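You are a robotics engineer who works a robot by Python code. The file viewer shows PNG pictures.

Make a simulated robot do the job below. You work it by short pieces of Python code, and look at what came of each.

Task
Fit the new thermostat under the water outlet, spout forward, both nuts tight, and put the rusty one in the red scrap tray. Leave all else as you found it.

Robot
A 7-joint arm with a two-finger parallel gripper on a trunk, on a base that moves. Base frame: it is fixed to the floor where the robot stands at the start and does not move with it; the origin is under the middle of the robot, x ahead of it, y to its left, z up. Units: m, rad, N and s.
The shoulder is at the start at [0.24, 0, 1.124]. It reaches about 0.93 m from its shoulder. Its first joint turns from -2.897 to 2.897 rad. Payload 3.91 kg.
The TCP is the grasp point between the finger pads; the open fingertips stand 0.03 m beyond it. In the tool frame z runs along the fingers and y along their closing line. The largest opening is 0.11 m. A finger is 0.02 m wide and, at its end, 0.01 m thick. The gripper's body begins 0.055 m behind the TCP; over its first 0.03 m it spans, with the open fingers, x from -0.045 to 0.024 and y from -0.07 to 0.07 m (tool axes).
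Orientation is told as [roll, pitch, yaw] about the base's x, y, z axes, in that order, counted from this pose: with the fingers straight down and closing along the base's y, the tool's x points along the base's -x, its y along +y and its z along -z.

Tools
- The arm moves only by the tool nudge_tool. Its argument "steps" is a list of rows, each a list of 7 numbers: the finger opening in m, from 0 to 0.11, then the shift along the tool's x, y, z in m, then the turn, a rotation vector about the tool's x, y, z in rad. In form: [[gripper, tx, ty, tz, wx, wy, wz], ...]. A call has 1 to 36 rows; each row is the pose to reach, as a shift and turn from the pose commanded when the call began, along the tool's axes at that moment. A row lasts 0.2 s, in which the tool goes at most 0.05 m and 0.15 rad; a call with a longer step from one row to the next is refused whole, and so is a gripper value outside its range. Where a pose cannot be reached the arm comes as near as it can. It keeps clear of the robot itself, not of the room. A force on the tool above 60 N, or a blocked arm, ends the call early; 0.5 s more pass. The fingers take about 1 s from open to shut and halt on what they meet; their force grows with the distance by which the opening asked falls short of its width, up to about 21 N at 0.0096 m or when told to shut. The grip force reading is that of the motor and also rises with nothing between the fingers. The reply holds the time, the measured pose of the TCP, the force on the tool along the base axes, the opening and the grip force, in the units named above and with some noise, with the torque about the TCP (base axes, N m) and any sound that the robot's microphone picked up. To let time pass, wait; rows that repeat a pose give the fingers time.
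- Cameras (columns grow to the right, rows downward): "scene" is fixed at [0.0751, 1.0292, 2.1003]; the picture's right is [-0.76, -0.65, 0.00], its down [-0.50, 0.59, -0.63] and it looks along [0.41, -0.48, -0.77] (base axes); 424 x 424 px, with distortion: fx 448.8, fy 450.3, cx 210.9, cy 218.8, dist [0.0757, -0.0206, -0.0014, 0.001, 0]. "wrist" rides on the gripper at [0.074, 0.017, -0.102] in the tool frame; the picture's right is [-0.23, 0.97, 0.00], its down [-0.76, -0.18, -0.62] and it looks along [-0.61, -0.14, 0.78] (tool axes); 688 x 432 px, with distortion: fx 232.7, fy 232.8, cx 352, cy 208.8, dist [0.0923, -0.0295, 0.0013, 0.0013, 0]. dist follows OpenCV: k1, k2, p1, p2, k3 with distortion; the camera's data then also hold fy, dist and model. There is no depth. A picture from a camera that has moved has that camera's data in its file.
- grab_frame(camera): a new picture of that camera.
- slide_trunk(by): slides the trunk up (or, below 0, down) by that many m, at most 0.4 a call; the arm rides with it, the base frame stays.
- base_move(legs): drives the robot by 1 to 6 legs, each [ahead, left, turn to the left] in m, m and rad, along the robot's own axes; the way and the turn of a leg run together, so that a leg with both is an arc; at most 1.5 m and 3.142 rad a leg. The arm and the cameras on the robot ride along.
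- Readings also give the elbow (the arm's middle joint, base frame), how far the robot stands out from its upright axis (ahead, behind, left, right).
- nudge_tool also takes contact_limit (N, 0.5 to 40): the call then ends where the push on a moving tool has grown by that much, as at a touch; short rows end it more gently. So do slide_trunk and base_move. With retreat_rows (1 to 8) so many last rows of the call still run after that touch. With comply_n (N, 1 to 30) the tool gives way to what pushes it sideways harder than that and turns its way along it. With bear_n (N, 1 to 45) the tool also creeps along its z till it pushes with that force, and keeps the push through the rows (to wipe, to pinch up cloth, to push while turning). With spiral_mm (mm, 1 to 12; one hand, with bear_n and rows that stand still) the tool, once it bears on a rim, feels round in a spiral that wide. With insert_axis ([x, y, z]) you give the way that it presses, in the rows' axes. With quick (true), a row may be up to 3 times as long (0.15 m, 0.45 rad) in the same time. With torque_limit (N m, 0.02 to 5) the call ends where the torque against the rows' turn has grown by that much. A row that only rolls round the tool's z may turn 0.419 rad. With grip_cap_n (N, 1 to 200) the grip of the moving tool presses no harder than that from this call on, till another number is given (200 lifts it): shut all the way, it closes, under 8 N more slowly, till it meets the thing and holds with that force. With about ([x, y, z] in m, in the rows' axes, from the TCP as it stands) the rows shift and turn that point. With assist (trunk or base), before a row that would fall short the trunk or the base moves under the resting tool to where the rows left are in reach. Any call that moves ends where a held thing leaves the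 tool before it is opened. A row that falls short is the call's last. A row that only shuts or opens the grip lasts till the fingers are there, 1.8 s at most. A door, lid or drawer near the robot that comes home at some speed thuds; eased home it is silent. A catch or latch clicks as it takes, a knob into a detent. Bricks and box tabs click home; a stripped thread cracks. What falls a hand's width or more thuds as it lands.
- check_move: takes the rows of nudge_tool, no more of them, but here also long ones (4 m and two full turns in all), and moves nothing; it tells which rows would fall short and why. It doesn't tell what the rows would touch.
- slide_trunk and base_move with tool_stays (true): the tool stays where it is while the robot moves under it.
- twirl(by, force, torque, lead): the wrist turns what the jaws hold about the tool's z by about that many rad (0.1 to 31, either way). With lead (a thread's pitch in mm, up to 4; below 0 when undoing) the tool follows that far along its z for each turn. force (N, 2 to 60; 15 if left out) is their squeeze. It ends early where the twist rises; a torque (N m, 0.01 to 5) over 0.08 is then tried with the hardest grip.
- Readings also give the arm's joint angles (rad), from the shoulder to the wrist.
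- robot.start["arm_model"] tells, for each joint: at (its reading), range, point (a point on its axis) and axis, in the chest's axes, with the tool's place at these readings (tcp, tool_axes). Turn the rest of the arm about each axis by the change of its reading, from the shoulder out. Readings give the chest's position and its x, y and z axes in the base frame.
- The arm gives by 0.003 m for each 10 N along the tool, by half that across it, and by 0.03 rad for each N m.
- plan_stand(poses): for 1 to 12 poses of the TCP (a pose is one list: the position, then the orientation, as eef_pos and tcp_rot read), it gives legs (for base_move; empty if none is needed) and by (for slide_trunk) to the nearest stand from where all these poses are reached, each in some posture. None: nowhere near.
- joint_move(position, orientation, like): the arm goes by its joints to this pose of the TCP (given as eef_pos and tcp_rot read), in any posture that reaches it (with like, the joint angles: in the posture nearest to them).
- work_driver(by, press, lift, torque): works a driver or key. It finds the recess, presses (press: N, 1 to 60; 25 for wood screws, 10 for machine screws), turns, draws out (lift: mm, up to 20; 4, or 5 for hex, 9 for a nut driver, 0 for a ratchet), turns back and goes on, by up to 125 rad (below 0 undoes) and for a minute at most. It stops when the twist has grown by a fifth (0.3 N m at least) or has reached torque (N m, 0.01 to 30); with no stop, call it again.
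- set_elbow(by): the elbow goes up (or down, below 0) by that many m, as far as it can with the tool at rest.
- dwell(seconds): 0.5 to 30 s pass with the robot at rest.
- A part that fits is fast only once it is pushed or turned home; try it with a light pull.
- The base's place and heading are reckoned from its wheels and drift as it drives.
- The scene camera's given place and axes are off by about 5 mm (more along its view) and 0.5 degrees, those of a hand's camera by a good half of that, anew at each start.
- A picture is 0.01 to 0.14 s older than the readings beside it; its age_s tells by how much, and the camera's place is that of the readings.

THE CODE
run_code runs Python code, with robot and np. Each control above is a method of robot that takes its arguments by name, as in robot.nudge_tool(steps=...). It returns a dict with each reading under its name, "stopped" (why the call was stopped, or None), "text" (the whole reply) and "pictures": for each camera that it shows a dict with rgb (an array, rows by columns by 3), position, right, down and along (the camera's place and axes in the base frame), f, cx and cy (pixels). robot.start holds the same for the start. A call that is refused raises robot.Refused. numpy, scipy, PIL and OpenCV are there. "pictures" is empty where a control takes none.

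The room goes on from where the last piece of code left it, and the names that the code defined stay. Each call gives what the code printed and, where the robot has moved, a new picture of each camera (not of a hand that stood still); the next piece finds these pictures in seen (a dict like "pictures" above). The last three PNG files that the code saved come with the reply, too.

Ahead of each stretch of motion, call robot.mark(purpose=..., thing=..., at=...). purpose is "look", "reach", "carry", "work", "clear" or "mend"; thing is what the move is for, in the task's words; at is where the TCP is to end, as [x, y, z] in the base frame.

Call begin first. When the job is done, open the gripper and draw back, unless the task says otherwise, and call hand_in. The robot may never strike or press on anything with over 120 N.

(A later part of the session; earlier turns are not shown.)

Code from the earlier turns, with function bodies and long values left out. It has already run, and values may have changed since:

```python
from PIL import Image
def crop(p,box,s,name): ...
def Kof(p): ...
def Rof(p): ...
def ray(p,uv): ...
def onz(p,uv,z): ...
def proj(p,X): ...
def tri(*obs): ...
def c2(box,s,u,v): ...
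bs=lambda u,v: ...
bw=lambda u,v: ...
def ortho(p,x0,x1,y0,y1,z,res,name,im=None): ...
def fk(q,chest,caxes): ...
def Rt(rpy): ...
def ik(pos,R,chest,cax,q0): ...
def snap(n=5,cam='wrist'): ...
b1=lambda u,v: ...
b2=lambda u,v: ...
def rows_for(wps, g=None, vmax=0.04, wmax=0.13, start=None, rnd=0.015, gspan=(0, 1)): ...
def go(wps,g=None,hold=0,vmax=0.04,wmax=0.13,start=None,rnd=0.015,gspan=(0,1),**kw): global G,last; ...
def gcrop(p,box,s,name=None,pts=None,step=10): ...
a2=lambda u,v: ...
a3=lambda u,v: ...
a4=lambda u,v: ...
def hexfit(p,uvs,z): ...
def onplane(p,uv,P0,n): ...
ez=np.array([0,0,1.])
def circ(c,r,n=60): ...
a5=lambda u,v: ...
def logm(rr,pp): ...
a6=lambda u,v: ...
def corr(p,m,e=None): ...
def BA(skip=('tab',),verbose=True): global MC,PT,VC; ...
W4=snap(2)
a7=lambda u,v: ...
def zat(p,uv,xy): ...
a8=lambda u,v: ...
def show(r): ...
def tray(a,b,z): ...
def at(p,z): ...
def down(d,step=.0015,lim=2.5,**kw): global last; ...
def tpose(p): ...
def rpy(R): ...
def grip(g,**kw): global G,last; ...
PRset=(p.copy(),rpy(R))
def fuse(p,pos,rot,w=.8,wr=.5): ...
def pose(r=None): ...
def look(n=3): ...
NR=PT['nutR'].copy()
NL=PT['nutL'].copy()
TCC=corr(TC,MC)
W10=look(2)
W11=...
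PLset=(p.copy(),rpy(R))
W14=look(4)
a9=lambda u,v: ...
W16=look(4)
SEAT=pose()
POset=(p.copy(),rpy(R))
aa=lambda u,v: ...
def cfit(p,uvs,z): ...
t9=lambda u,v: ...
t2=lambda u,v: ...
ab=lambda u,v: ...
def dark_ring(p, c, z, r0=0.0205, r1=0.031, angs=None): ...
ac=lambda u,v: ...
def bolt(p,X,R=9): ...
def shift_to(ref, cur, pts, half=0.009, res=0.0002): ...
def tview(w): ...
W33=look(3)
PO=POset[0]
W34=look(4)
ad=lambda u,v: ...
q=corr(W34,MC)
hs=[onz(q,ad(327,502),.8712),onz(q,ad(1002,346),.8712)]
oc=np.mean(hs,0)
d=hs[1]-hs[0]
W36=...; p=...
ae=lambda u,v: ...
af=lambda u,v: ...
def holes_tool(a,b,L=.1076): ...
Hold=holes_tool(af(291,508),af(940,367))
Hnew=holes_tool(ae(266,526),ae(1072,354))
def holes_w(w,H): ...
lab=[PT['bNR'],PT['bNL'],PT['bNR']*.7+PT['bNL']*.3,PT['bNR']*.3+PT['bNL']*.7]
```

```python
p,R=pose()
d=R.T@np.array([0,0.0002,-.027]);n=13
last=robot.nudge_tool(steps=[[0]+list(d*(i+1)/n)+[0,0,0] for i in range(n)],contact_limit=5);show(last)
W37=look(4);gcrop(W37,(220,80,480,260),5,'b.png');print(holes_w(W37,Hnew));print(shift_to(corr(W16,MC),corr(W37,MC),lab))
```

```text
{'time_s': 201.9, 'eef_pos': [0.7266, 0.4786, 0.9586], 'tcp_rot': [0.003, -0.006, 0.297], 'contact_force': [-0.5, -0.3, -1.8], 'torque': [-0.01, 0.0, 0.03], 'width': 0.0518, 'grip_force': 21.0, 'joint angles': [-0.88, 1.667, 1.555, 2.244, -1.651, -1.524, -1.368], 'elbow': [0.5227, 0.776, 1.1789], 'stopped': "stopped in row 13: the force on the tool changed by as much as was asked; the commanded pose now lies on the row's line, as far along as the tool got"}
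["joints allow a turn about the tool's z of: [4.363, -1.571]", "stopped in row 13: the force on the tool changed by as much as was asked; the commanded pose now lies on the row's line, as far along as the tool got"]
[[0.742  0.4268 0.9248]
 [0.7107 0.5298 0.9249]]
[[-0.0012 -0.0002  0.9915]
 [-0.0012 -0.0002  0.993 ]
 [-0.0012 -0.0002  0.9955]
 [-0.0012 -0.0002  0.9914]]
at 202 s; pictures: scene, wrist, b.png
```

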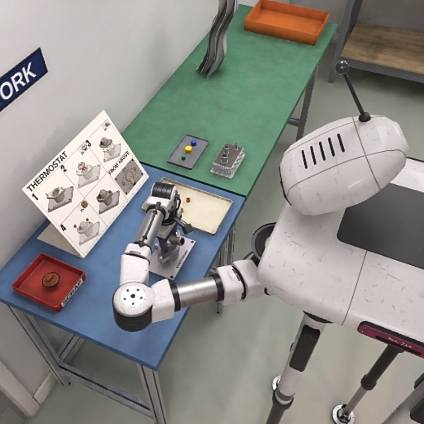

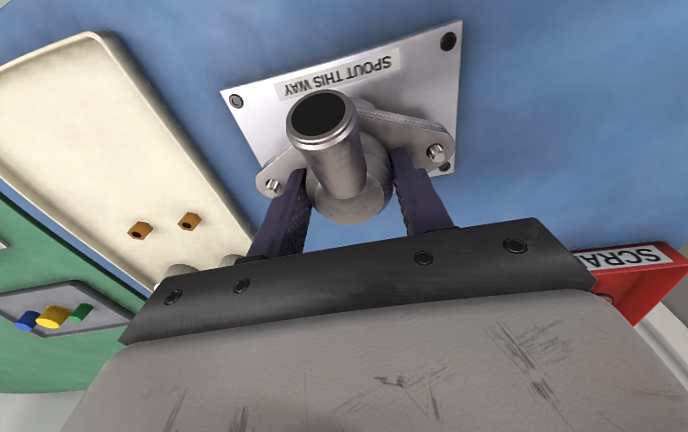

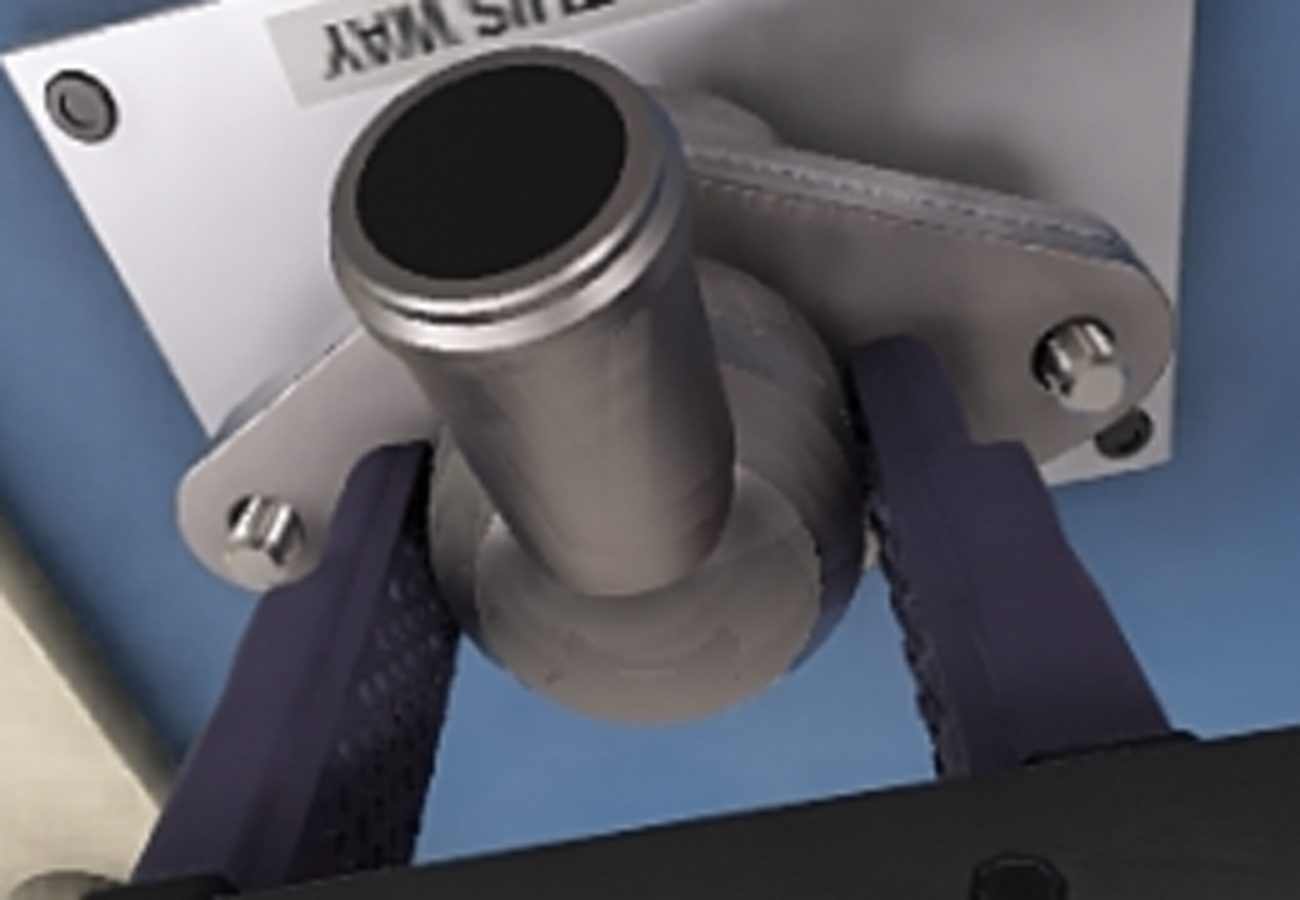

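```python
p,_=pose()
robot.mark(purpose='clear',thing='water outlet',at=at(p,1.02).tolist())
grip(.068)
W38=look(2);gcrop(W38,(220,80,480,260),4,'a.png')
PL=PLset[0];PR=PRset[0]
robot.mark(purpose='reach',thing='left nut',at=at(PL,.896).tolist())
go([(at(p,1.02),.3),(at(p*.4+PL*.6,1.02),.3),(at(PL,.97),.303),(at(PL,.916),.303)],g=.026,gspan=(.4,1))
W39=look(4);gcrop(W39,(295,115,405,215),8,'b.png',proj(corr(W39,MC),at(PL,.8745)));print(tpose(W39)[0],rpy(tpose(W39)[1]))
```

```text
{'time_s': 202.8, 'eef_pos': [0.7267, 0.4786, 0.9586], 'tcp_rot': [0.003, -0.006, 0.297], 'contact_force': [0.3, -0.5, -0.8], 'torque': [-0.02, -0.03, -0.04], 'width': 0.0675, 'grip_force': 0.1, 'joint angles': [-0.88, 1.667, 1.555, 2.244, -1.651, -1.524, -1.367], 'elbow': [0.5227, 0.776, 1.1789], 'stopped': None}
['mean force: [0.01, 0.33, -0.63]', "joints allow a turn about the tool's z of: [4.363, -1.571]"]
{'time_s': 205.2, 'eef_pos': [0.8329, 0.3163, 0.917], 'tcp_rot': [0.002, 0.005, 0.306], 'contact_force': [0.4, 0.0, -0.8], 'torque': [-0.02, -0.04, -0.01], 'width': 0.0255, 'grip_force': 0.1, 'joint angles': [-0.309, 1.639, 1.672, 1.792, -1.618, -1.459, -1.491], 'elbow': [0.666, 0.6354, 1.1589], 'stopped': None}
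["joints allow a turn about the tool's z of: [4.363, -1.571]"]
[0.8335 0.3162 0.9165] [0.0018 0.0041 0.3047]
at 205 s; pictures: scene, wrist, a.png, b.png
```

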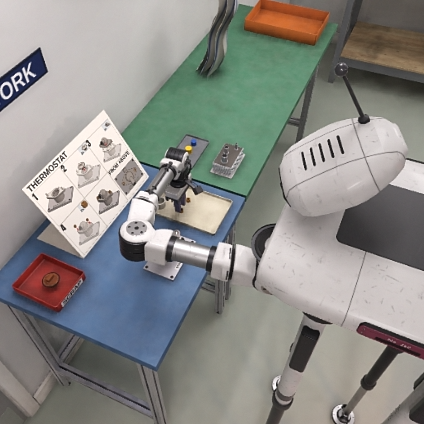

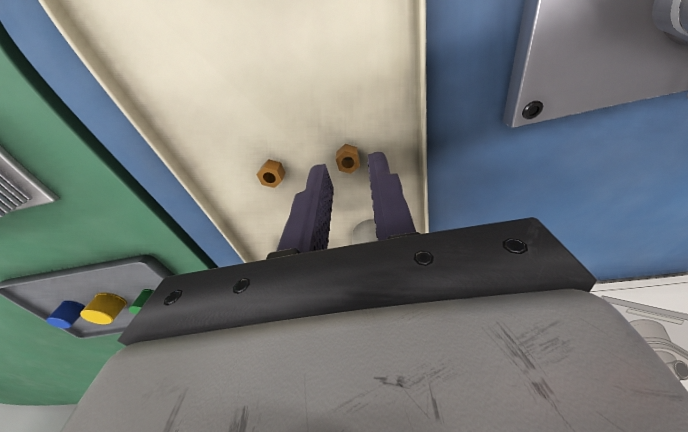

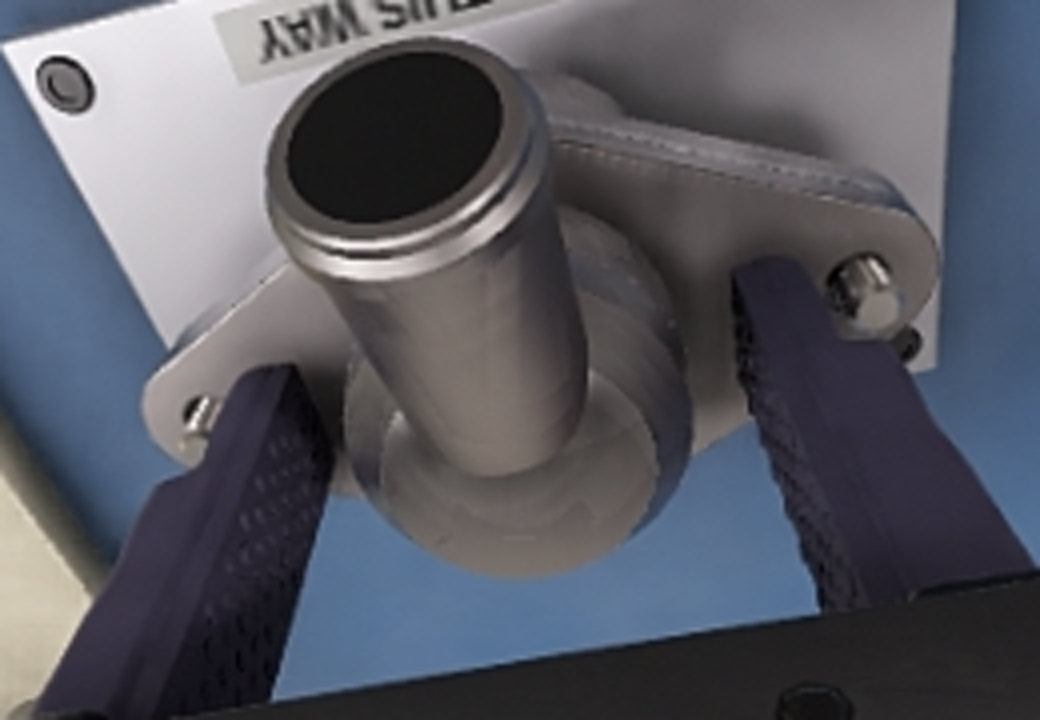

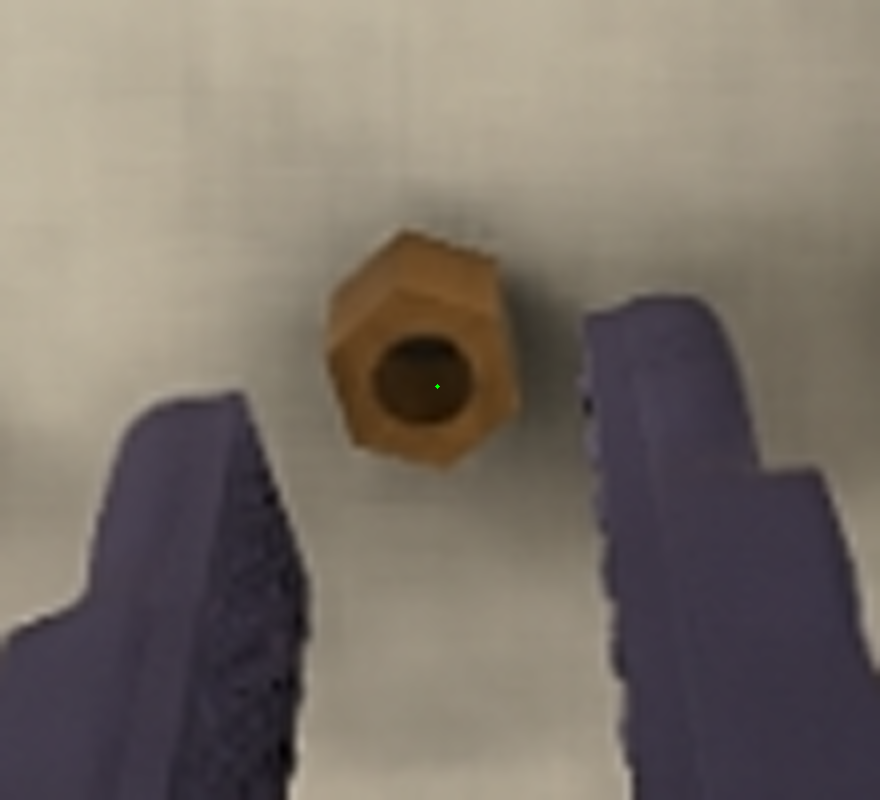

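```python
nx=onz(corr(W39,MC),a7(423,380),.8745);print(nx)
go([(at(nx,.8958),Rt([.001,.002,.304]))],vmax=.007,contact_limit=4)
grip(0.0)
W40=look(3);gcrop(W40,(295,115,405,215),6,'a.png',proj(TCC,[[0,0,.0213]]));p,R=pose();print(p,rpy(R))
if .013<last['width']<.0155:
    robot.mark(purpose='carry',thing='left nut',at=at(NL,.965).tolist())
    go([(at(p,.98),None),([.78,.44,1.025],None),(at(NL,1.025),.3),(at(NL,.99),.3)])
    W41=look(4);gcrop(W41,(295,115,405,215),10,'b.png',np.r_[proj(TCC,[[0,0,.0213]]),proj(corr(W41,MC),at(NL,.9332))]);print(tpose(W41)[0],rpy(tpose(W41)[1]))
```

```text
[0.8325 0.3147 0.8745]
{'time_s': 206.5, 'eef_pos': [0.832, 0.3159, 0.8953], 'tcp_rot': [0.0, 0.005, 0.306], 'contact_force': [1.6, 0.4, -1.2], 'torque': [-0.05, 0.0, 0.02], 'width': 0.0255, 'grip_force': 0.1, 'joint angles': [-0.302, 1.607, 1.7, 1.791, -1.583, -1.438, -1.497], 'elbow': [0.6718, 0.6305, 1.1472], 'stopped': None}
["joints allow a turn about the tool's z of: [4.363, -1.571]"]
{'time_s': 207.5, 'eef_pos': [0.8321, 0.3159, 0.8953], 'tcp_rot': [0.0, 0.005, 0.306], 'contact_force': [0.2, -0.2, 0.5], 'torque': [0.02, -0.01, -0.01], 'width': 0.0145, 'grip_force': 21.6, 'joint angles': [-0.302, 1.607, 1.7, 1.791, -1.583, -1.438, -1.497], 'elbow': [0.6718, 0.6305, 1.1472], 'stopped': None}
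['mean force: [0.02, -0.05, 0.08]', "joints allow a turn about the tool's z of: [4.363, -1.571]"]
[0.8323 0.3153 0.8952] [-0.0002  0.0042  0.306 ]
{'time_s': 210.2, 'eef_pos': [0.7106, 0.5311, 0.9894], 'tcp_rot': [-0.001, -0.002, 0.298], 'contact_force': [-0.3, -0.1, -0.4], 'torque': [0.0, 0.01, 0.0], 'width': 0.0146, 'grip_force': 20.4, 'joint angles': [-1.037, 1.681, 1.457, 2.26, -1.728, -1.588, -1.236], 'elbow': [0.4689, 0.7997, 1.1806], 'stopped': None}
["joints allow a turn about the tool's z of: [4.189, -1.92]"]
[0.7113 0.5309 0.9896] [-0.0005 -0.002   0.2983]
at 210 s; pictures: scene, wrist, a.png, b.png
```

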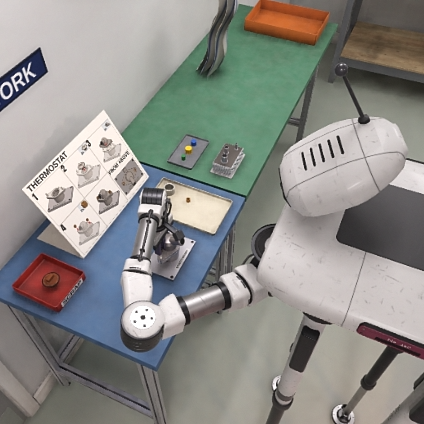

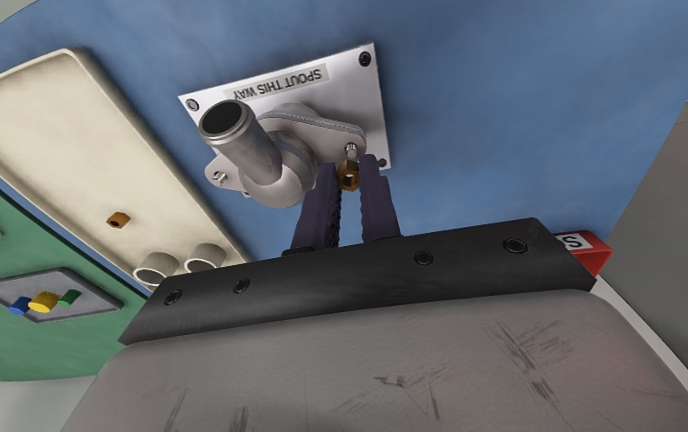

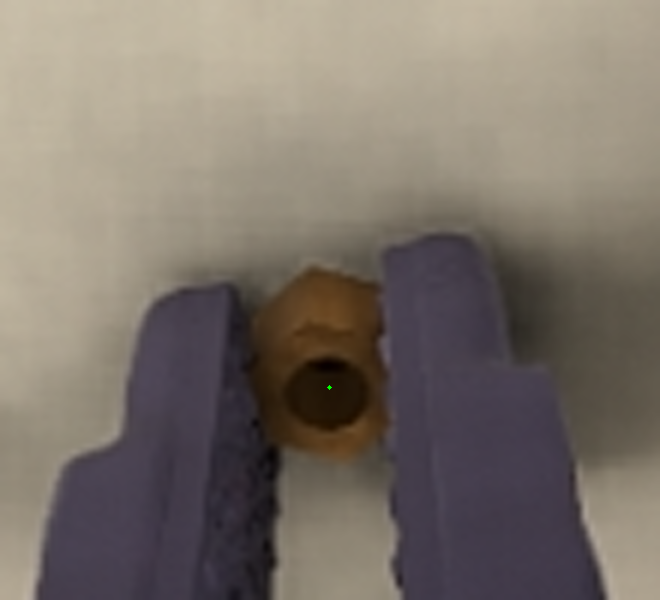

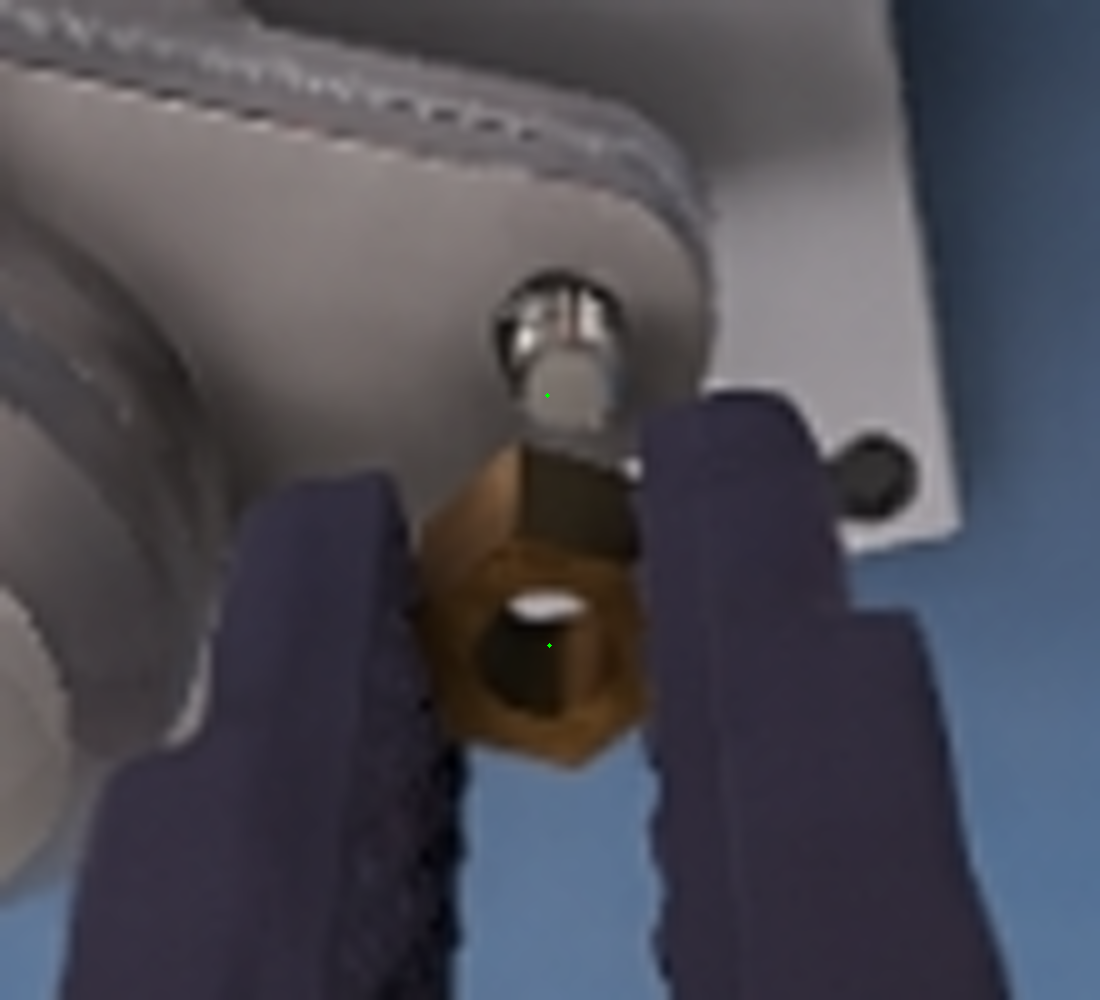

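```python
st=onz(corr(W41,MC),a5(568,390),.9332);p,R=tpose(W41);nt=onz(TCC,a5(546,654),.0208);nb=p+R@(nt+[0,0,.012]);print(st,nt,nb)
dl=(st-nb)*[1,1,0];print(dl)
dz=[.008,.015,.019]+list(np.arange(.0205,.0311,.0015));fr=[.7,1,1]+[1]*20
last=robot.nudge_tool(steps=[[0]+list(R.T@(dl*f-ez*z))+[0,0,0] for z,f in zip(dz,fr)],contact_limit=3);show(last)
W42=look(4);c=gcrop(W42,(295,115,405,215),8);c0=gcrop(W11,(295,115,405,215),8)
Image.fromarray((255*(np.concatenate([c0[:,150:750],c[:,150:750]],1)/255.)**.7).astype(np.uint8)).save('b.png')
p,R=tpose(W42);print(p+R@(nt+[0,0,.012]),shift_to(corr(W41,MC),corr(W42,MC),lab[1:]))
```

```text
[0.711  0.5322 0.9332] [-0.0003 -0.0003  0.0208] [0.7118 0.5308 0.9568]
[-0.0008  0.0014 -0.    ]
{'time_s': 213.0, 'eef_pos': [0.7111, 0.5306, 0.9631], 'tcp_rot': [-0.001, 0.0, 0.3], 'contact_force': [0.7, -0.2, 0.7], 'torque': [-0.04, 0.0, -0.01], 'width': 0.0146, 'grip_force': 20.6, 'joint angles': [-1.038, 1.651, 1.527, 2.271, -1.66, -1.552, -1.239], 'elbow': [0.4713, 0.8021, 1.1724], 'stopped': "stopped in row 10: the force on the tool changed by as much as was asked; the commanded pose now lies on the row's line, as far along as the tool got"}
["joints allow a turn about the tool's z of: [4.189, -1.745]", "stopped in row 10: the force on the tool changed by as much as was asked; the commanded pose now lies on the row's line, as far along as the tool got"]
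[0.7117 0.5301 0.9302] [[ 0.0008 -0.0016  0.9889]
 [ 0.0006 -0.002   0.6205]
 [ 0.0008 -0.0018  0.9842]]
at 213 s; pictures: scene, wrist, b.png
```

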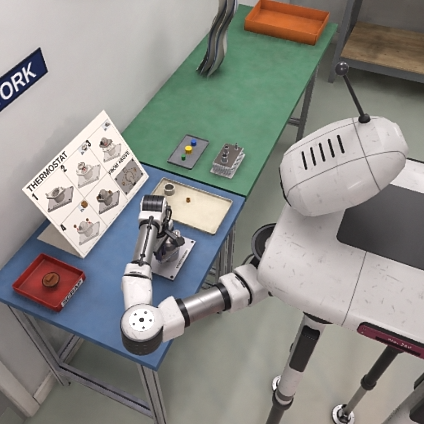

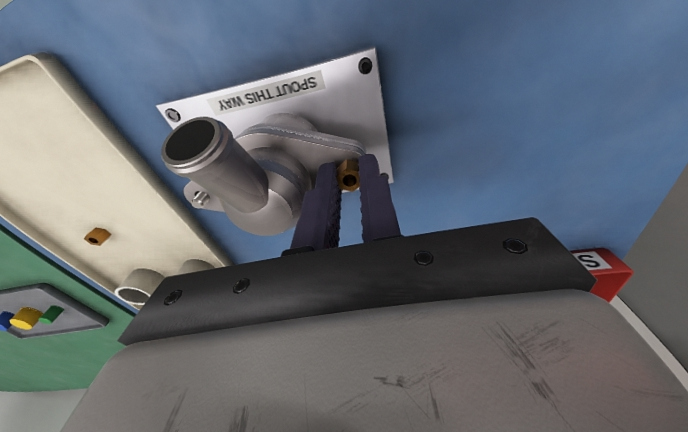

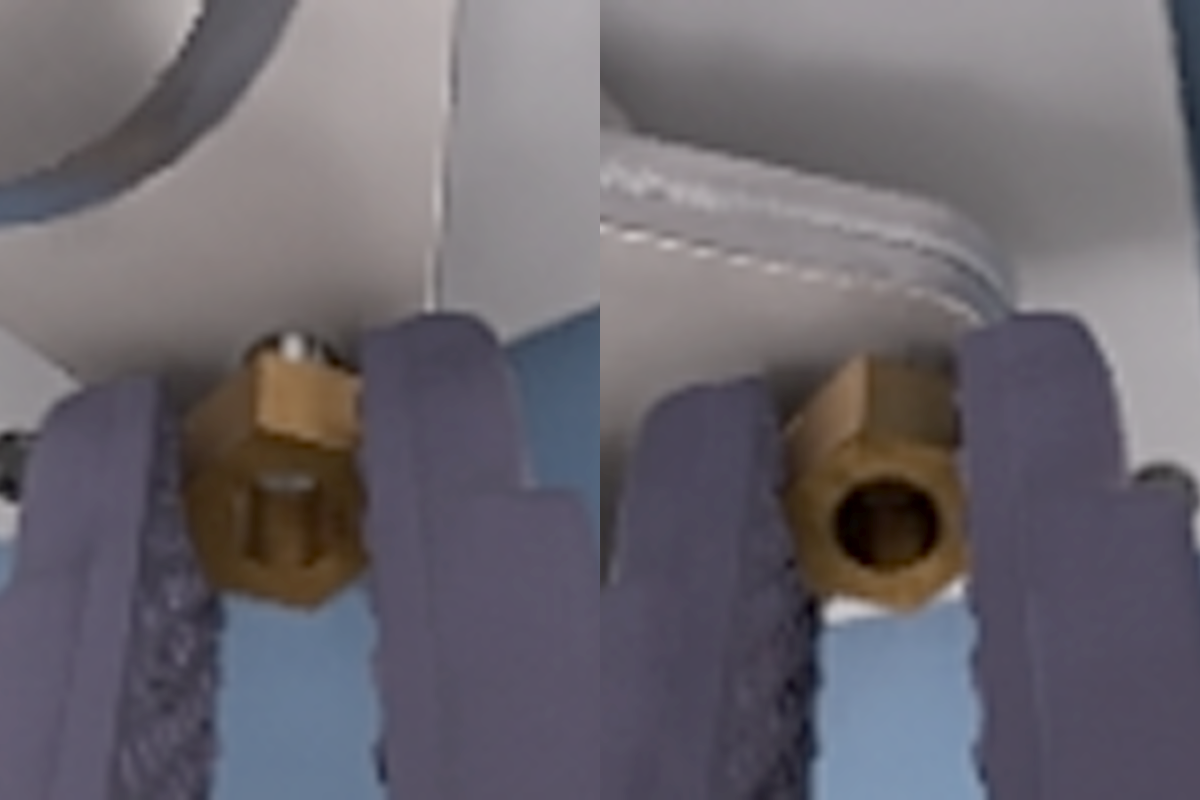

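```python
robot.mark(purpose='work',thing='left nut',at=at(NL,.9577).tolist())
last=robot.twirl(by=31,force=15,torque=0.4,lead=1.25);print(last['text'])
W43=look(4);c=gcrop(W43,(295,115,405,215),8);c0=gcrop(W10,(295,115,405,215),8)
Image.fromarray(np.concatenate([c0[:,150:750],c[:,150:750]],1)).save('b.png')
```

```text
time_s: 278.4
eef_pos: [0.7103, 0.5295, 0.9586]
tcp_rot: [-0.004, -0.002, -1.218]
contact_force: [0.5, -0.3, -0.6]
mean force: [0.06, -0.1, 0.14]
torque: [0.01, 0.01, 0.0]
width: 0.0236
grip_force: 0.1
joint angles: [-0.969, 1.194, 1.307, 2.269, -1.435, -2.007, 0.291]
elbow: [0.4891, 0.7734, 1.0162]
trunk travel left (down, up): [-0.656, 0.027]
robot x, y, heading: [0.1225, 0.3923, 0.297]
stands out: [0.663, 0.34, 0.34, 0.34]
chest position: [0.2559, 0.4326, 1.1403]
chest axes: [[0.9574, 0.2888, 0.0], [-0.2888, 0.9574, 0.0], [0.0, 0.0, 1.0]]
fingers rolled: 26.058
strokes: 11
stopped: it turns too hard, or the strokes slip, at about 0.33 N m
at 278 s; pictures: scene, wrist, b.png
```

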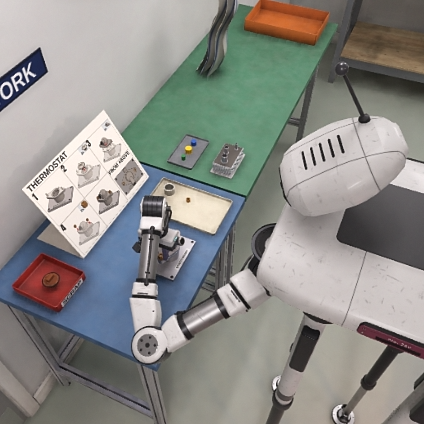

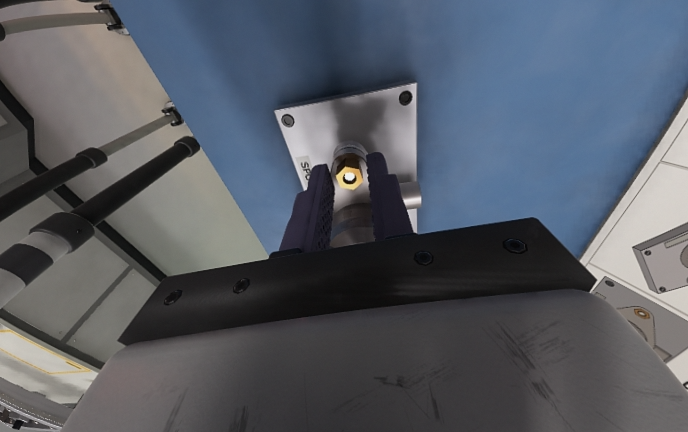

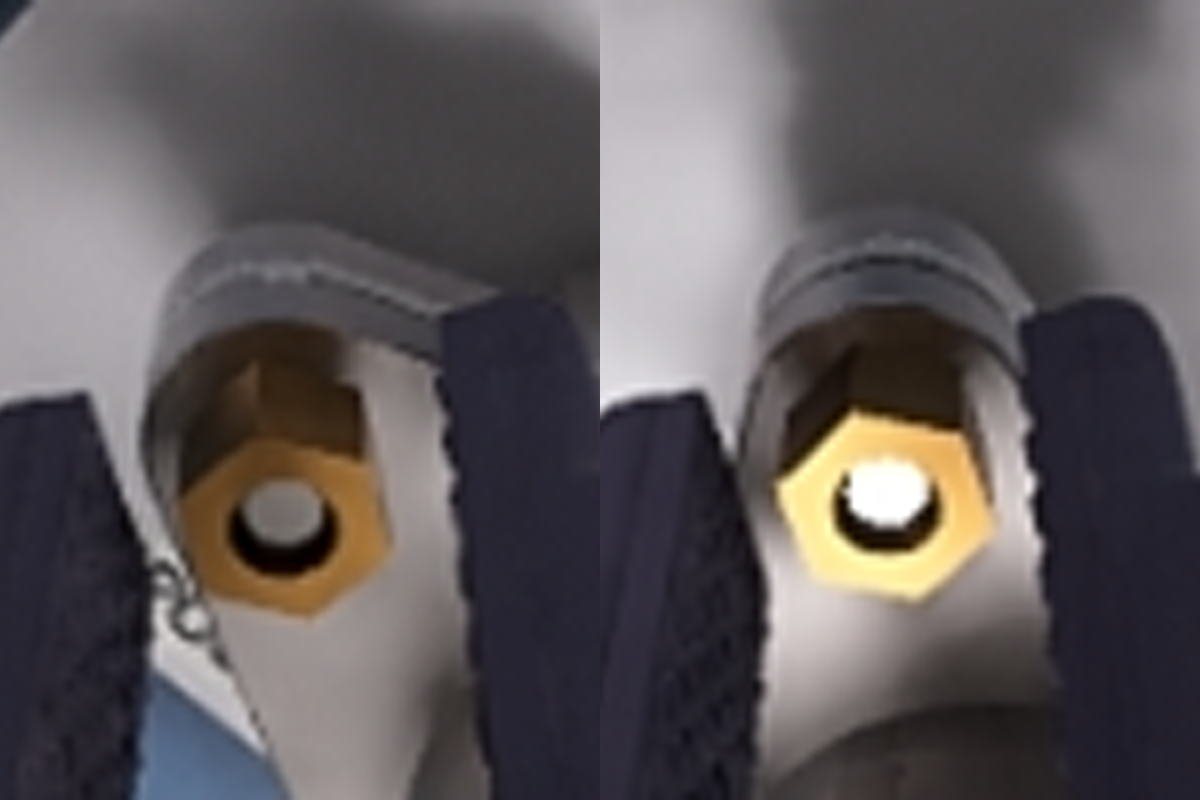

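```python
q=corr(W43,MC);hx=[a7(x-450,y) for x,y in[(853,408),(962,430),(997,524),(918,602),(812,580),(776,490)]]
c=zat(q,np.mean(hx,0),NL);print(c,hexfit(q,hx,c[2]),zat(corr(W10,MC),a7(434,527),NL))
p,_=pose()
robot.mark(purpose='clear',thing='left nut',at=at(p,1.02).tolist())
last=robot.set_elbow(by=0.2);show(last);G=.024
p,_=pose()
robot.mark(purpose='reach',thing='right nut',at=at(PR,.896).tolist())
go([(at(p,1.025),-1.17),([.79,.42,1.025],-.5),(at(PR,.98),.24),(at(PR,.916),.303)],wmax=.14)
W44=look(4);gcrop(W44,(295,115,405,215),8,'b.png',proj(corr(W44,MC),at(PR,.8745)));print(tpose(W44)[0],rpy(tpose(W44)[1]))
```

```text
[0.7104 0.5305 0.9384] (array([0.7104, 0.5303, 0.9384]), np.float64(0.015154088389364486), np.float64(-0.08626525044240922)) [0.7115 0.5306 0.9371]
{'time_s': 279.9, 'eef_pos': [0.7103, 0.5295, 0.9583], 'tcp_rot': [-0.002, -0.001, -1.223], 'contact_force': [1.1, -0.4, 0.0], 'torque': [-0.05, 0.04, 0.01], 'width': 0.0236, 'grip_force': 0.1, 'joint angles': [-1.038, 1.765, 1.59, 2.269, -1.71, -1.433, 0.291], 'elbow': [0.4717, 0.7933, 1.209], 'stopped': None}
{'time_s': 283.3, 'eef_pos': [0.8523, 0.264, 0.9157], 'tcp_rot': [0.004, 0.004, 0.307], 'contact_force': [0.4, -0.6, 1.0], 'torque': [0.01, 0.02, 0.02], 'width': 0.0236, 'grip_force': 0.1, 'joint angles': [-0.126, 1.782, 1.822, 1.656, -1.768, -1.311, -1.492], 'elbow': [0.6865, 0.5749, 1.2072], 'stopped': None}
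["joints allow a turn about the tool's z of: [4.363, -1.571]"]
[0.8522 0.2633 0.916 ] [0.0036 0.0025 0.3066]
at 283 s; pictures: scene, wrist, b.png
```

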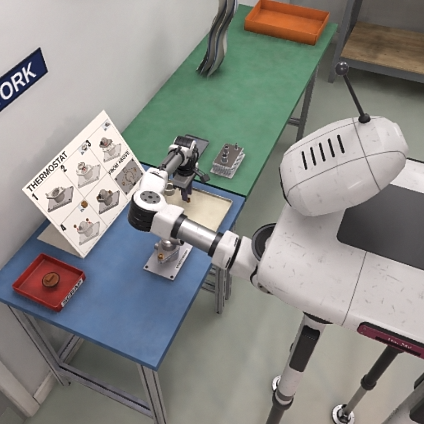

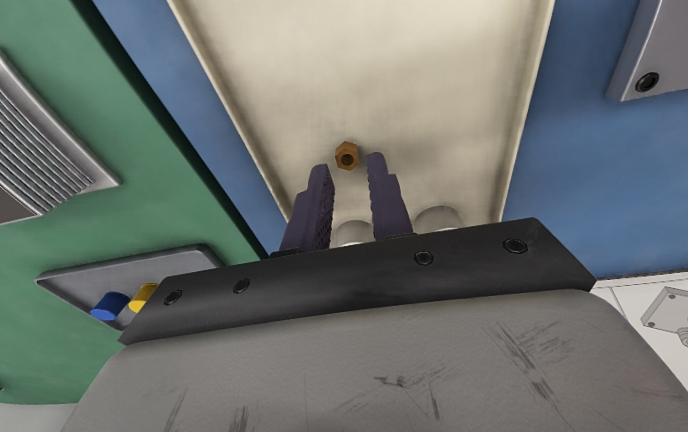

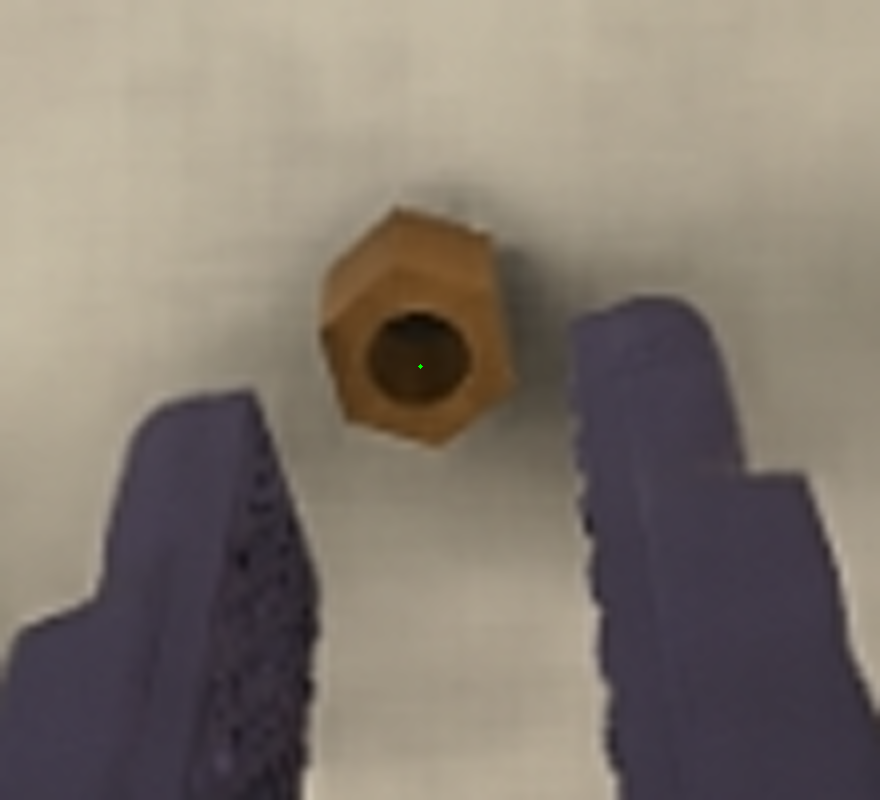

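```python
nx=onz(corr(W44,MC),a7(418,358),.8745);print(nx)
go([(at(nx,.906),Rt([.002,.001,.304])),(at(nx,.8958),None)],vmax=.007,rnd=.002,contact_limit=4)
grip(0.0,grip_cap_n=200)
W45=look(3);gcrop(W45,(295,115,405,215),6,'a.png',proj(TCC,[[0,0,.0213]]));p,R=pose();print(p,rpy(R));ZG=p[2]
if .013<last['width']<.0155:
    robot.mark(purpose='carry',thing='right nut',at=at(NR,.963).tolist())
    go([(at(p,.97),None),(at(NR*.85+p*.15,1.015),.3),(at(NR,.99),.3)],vmax=.035)
    W46=look(4);gcrop(W46,(295,115,405,215),10,'b.png',np.r_[proj(TCC,[[0,0,.0213]]),proj(corr(W46,MC),at(NR,.9332))]);print(tpose(W46)[0],rpy(tpose(W46)[1]))
    gcrop(W46,(450,60,560,150),9,'c.png')
```

```text
[0.8491 0.2613 0.8745]
{'time_s': 284.7, 'eef_pos': [0.8477, 0.2615, 0.8966], 'tcp_rot': [-0.003, -0.004, 0.305], 'contact_force': [0.5, 0.4, 0.3], 'torque': [-0.02, 0.0, -0.01], 'width': 0.0236, 'grip_force': 0.0, 'joint angles': [-0.124, 1.752, 1.841, 1.669, -1.73, -1.283, -1.51], 'elbow': [0.6895, 0.5732, 1.1975], 'stopped': None}
["joints allow a turn about the tool's z of: [4.363, -1.745]"]
{'time_s': 285.5, 'eef_pos': [0.8476, 0.2616, 0.8964], 'tcp_rot': [-0.003, -0.004, 0.305], 'contact_force': [-0.7, 0.1, -0.1], 'torque': [0.01, 0.02, -0.01], 'width': 0.014, 'grip_force': 21.5, 'joint angles': [-0.124, 1.752, 1.841, 1.669, -1.728, -1.283, -1.511], 'elbow': [0.6899, 0.5762, 1.1943], 'stopped': None}
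['mean force: [-0.13, 0.0, -0.14]', "joints allow a turn about the tool's z of: [4.363, -1.745]"]
[0.8479 0.2612 0.8962] [-0.0037 -0.0036  0.3052]
{'time_s': 287.9, 'eef_pos': [0.7445, 0.4278, 0.9903], 'tcp_rot': [0.0, -0.003, 0.297], 'contact_force': [-0.9, -0.4, 0.1], 'torque': [-0.03, 0.01, -0.02], 'width': 0.014, 'grip_force': 21.3, 'joint angles': [-0.728, 1.866, 1.567, 2.175, -1.815, -1.408, -1.429], 'elbow': [0.5578, 0.7349, 1.2478], 'stopped': None}
["joints allow a turn about the tool's z of: [4.363, -1.571]"]
[0.7446 0.4281 0.9904] [ 0.    -0.004  0.297]
at 288 s; pictures: scene, wrist, a.png, b.png, c.png
```

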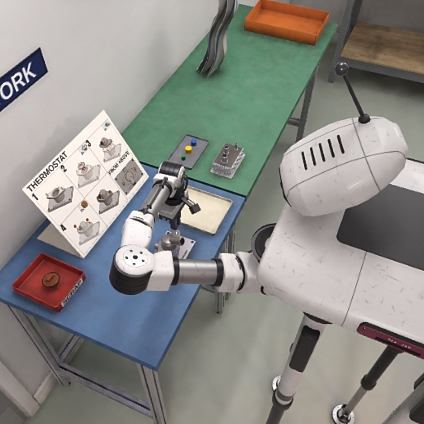

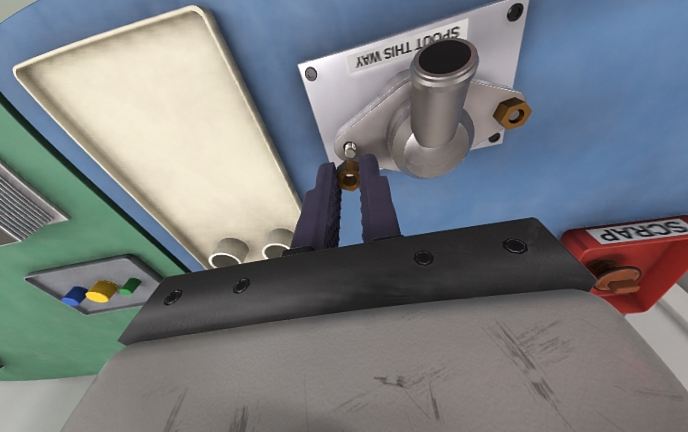

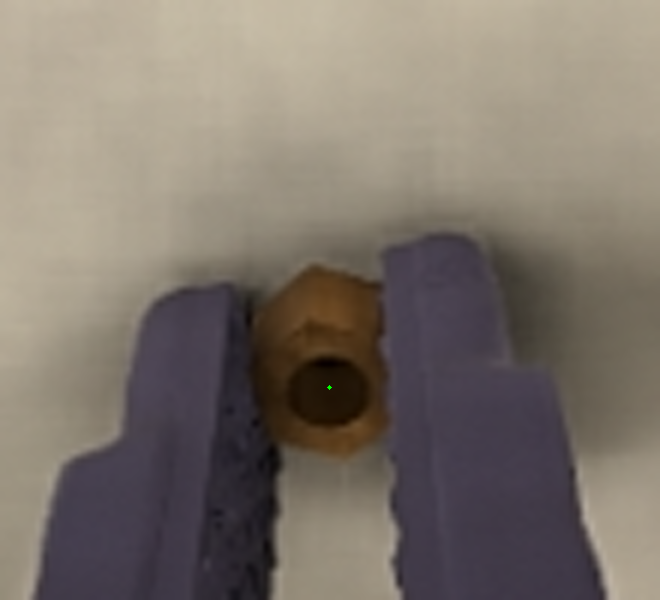

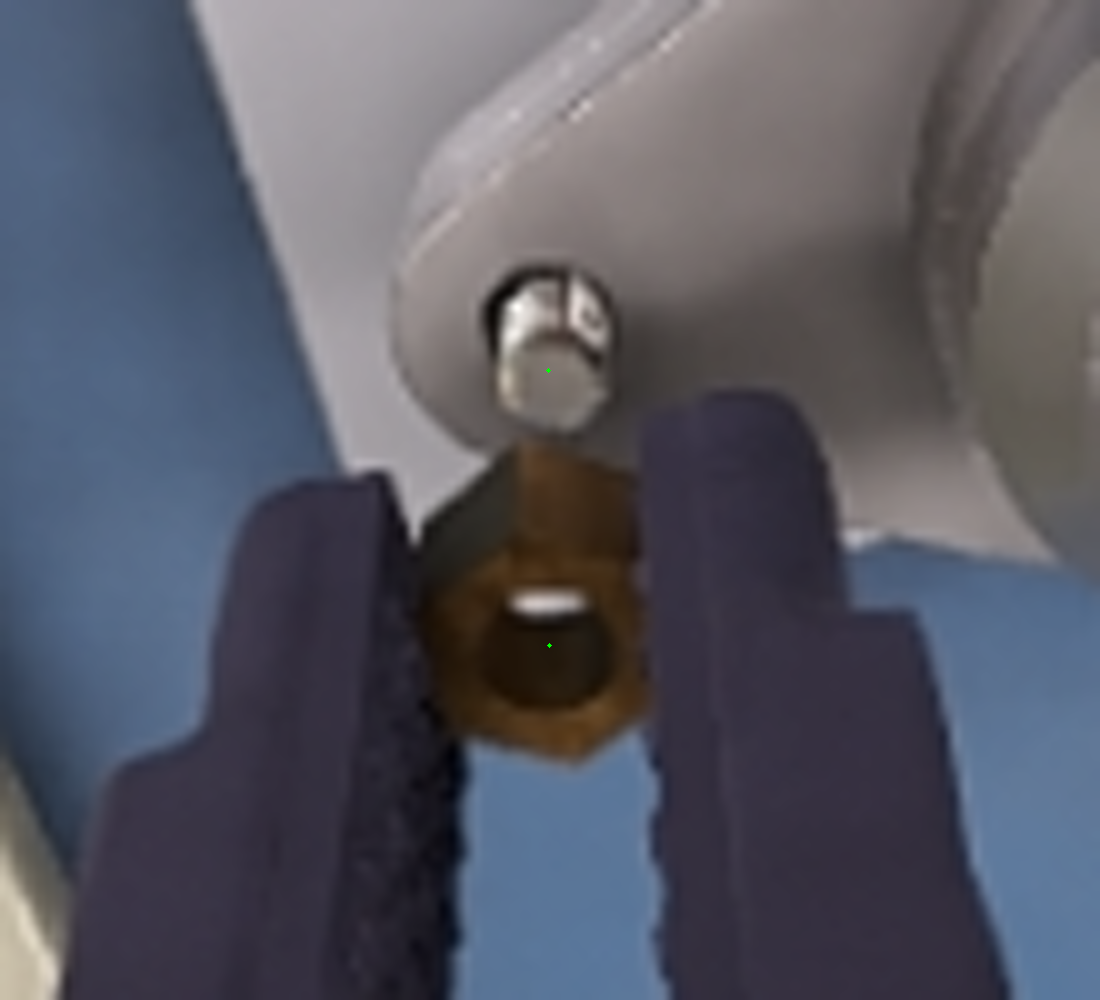

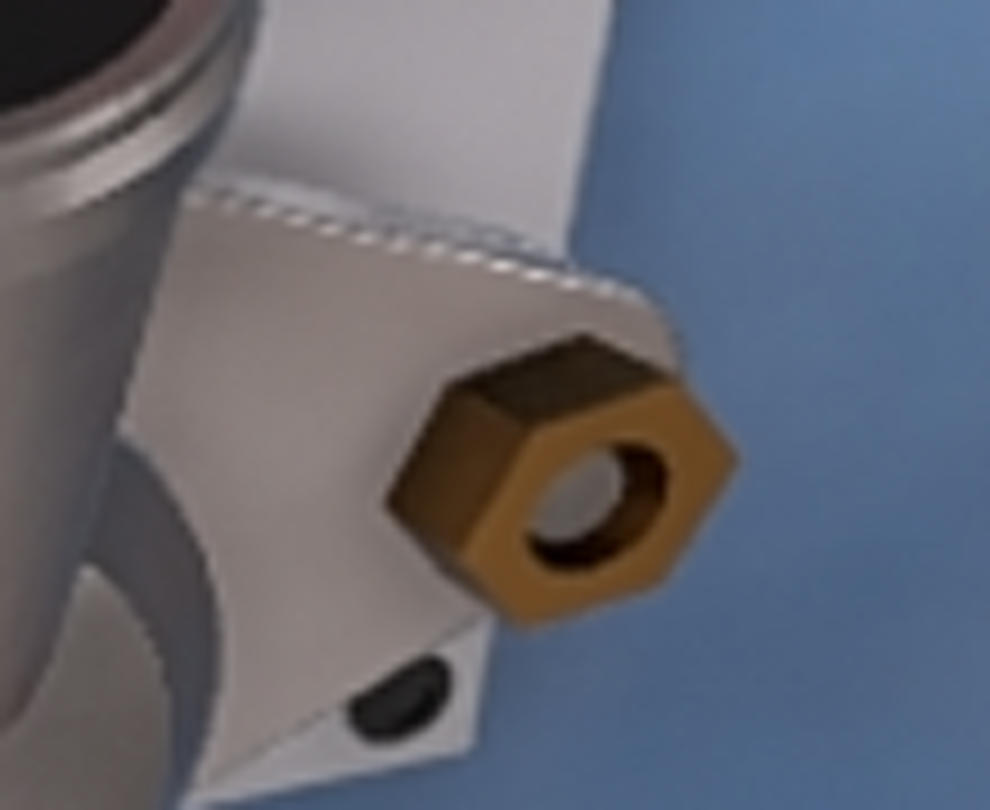

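```python
q=corr(W46,MC);ag=lambda u,v:c2((450,60),9,u,v)
print('left nut now',zat(q,ag(598,506),NL),zat(q,ag(576,490),NL),'before',zat(VC['W2'],a3(571,767),NL),zat(VC['W2'],a3(559,760),NL))
st=onz(q,a5(553,382),.9332);p,R=tpose(W46);nt=onz(TCC,a5(547,650),ZG-.8745);nb=p+R@(nt+[0,0,.012]);print(st,nt,nb)
dl=(st-nb)*[1,1,0];print(dl)
dz=[.008,.015,.019]+list(np.arange(.0205,.0326,.0015));fr=[.7,1,1]+[1]*20
last=robot.nudge_tool(steps=[[0]+list(R.T@(dl*f-ez*z))+[0,0,0] for z,f in zip(dz,fr)],contact_limit=3);show(last)
W47=look(4);c=gcrop(W47,(295,115,405,215),8,'b.png')
p,R=tpose(W47);print(p+R@(nt+[0,0,.012]),shift_to(corr(W46,MC),corr(W47,MC),[lab[0],lab[2]]))
```

```text
left nut now [0.712  0.5304 0.9381] [0.7119 0.5305 0.935 ] before [0.7114 0.5306 0.9378] [0.7114 0.5307 0.9353]
[0.7442 0.4282 0.9332] [-0.0005 -0.0003  0.0217] [0.7453 0.428  0.9568]
[-0.0011  0.0002 -0.    ]
{'time_s': 290.7, 'eef_pos': [0.7427, 0.4279, 0.9647], 'tcp_rot': [0.0, -0.003, 0.297], 'contact_force': [0.4, -0.2, -0.2], 'torque': [-0.05, -0.04, -0.02], 'width': 0.014, 'grip_force': 20.9, 'joint angles': [-0.716, 1.84, 1.634, 2.187, -1.754, -1.367, -1.447], 'elbow': [0.5684, 0.7379, 1.2328], 'stopped': "stopped in row 10: the force on the tool changed by as much as was asked; the commanded pose now lies on the row's line, as far along as the tool got"}
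["joints allow a turn about the tool's z of: [4.363, -1.571]", "stopped in row 10: the force on the tool changed by as much as was asked; the commanded pose now lies on the row's line, as far along as the tool got"]
[0.7436 0.4278 0.9304] [[-0.0008 -0.0006  0.986 ]
 [-0.0008 -0.0004  0.9893]]
at 291 s; pictures: scene, wrist, b.png
```

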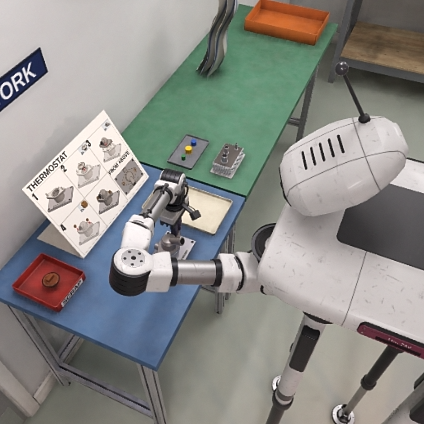

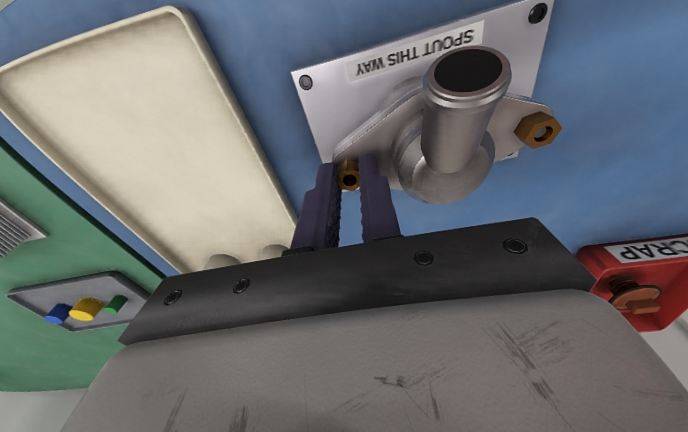

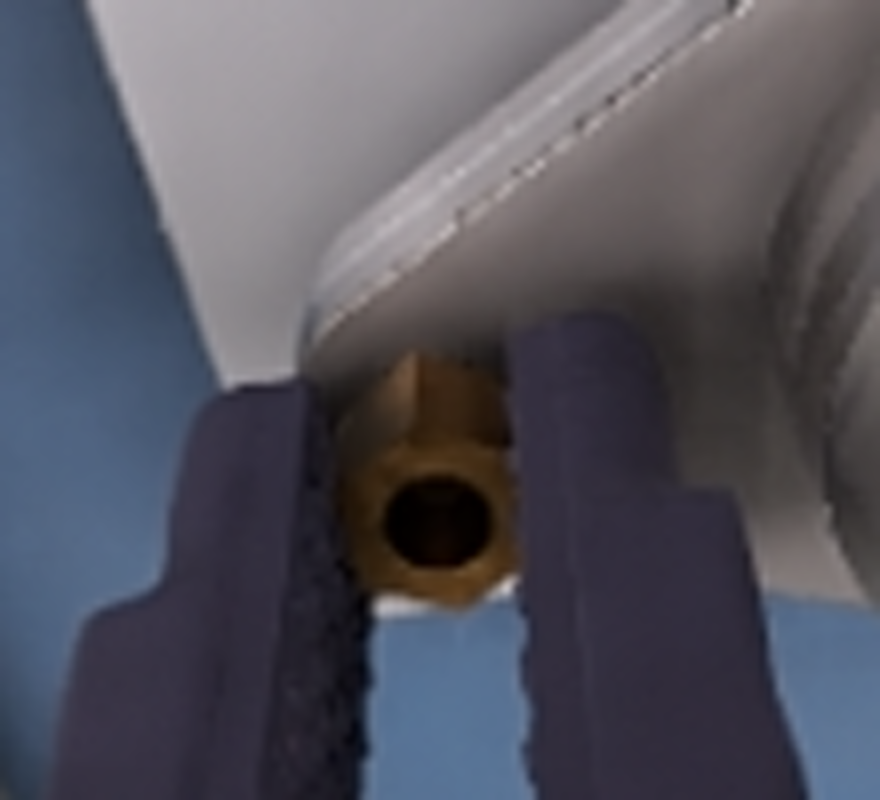

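```python
robot.mark(purpose='work',thing='right nut',at=at(NR,.959).tolist())
last=robot.twirl(by=31,force=15,torque=0.4,lead=1.25);print(last['text'])
W48=look(4);c=gcrop(W48,(295,115,405,215),8);c0=gcrop(W4,(295,115,405,215),8)
Image.fromarray(np.concatenate([c0[:,150:750],c[:,150:750]],1)).save('b.png')
```

```text
time_s: 357.0
eef_pos: [0.7434, 0.4287, 0.9586]
tcp_rot: [-0.003, 0.009, -1.222]
contact_force: [0.3, 0.8, -0.6]
mean force: [-0.01, 0.17, 0.09]
torque: [-0.01, -0.02, -0.01]
width: 0.0237
grip_force: 0.0
joint angles: [-0.646, 1.206, 1.295, 2.18, -1.412, -2.004, 0.065]
elbow: [0.5786, 0.7139, 1.0221]
trunk travel left (down, up): [-0.656, 0.026]
robot x, y, heading: [0.1225, 0.3923, 0.297]
stands out: [0.663, 0.34, 0.34, 0.34]
chest position: [0.2559, 0.4326, 1.1407]
chest axes: [[0.9574, 0.2887, 0.0], [-0.2887, 0.9574, 0.0], [0.0, 0.0, 1.0]]
fingers rolled: 26.005
strokes: 11
stopped: it turns too hard, or the strokes slip, at about 0.28 N m
at 357 s; pictures: scene, wrist, b.png
```

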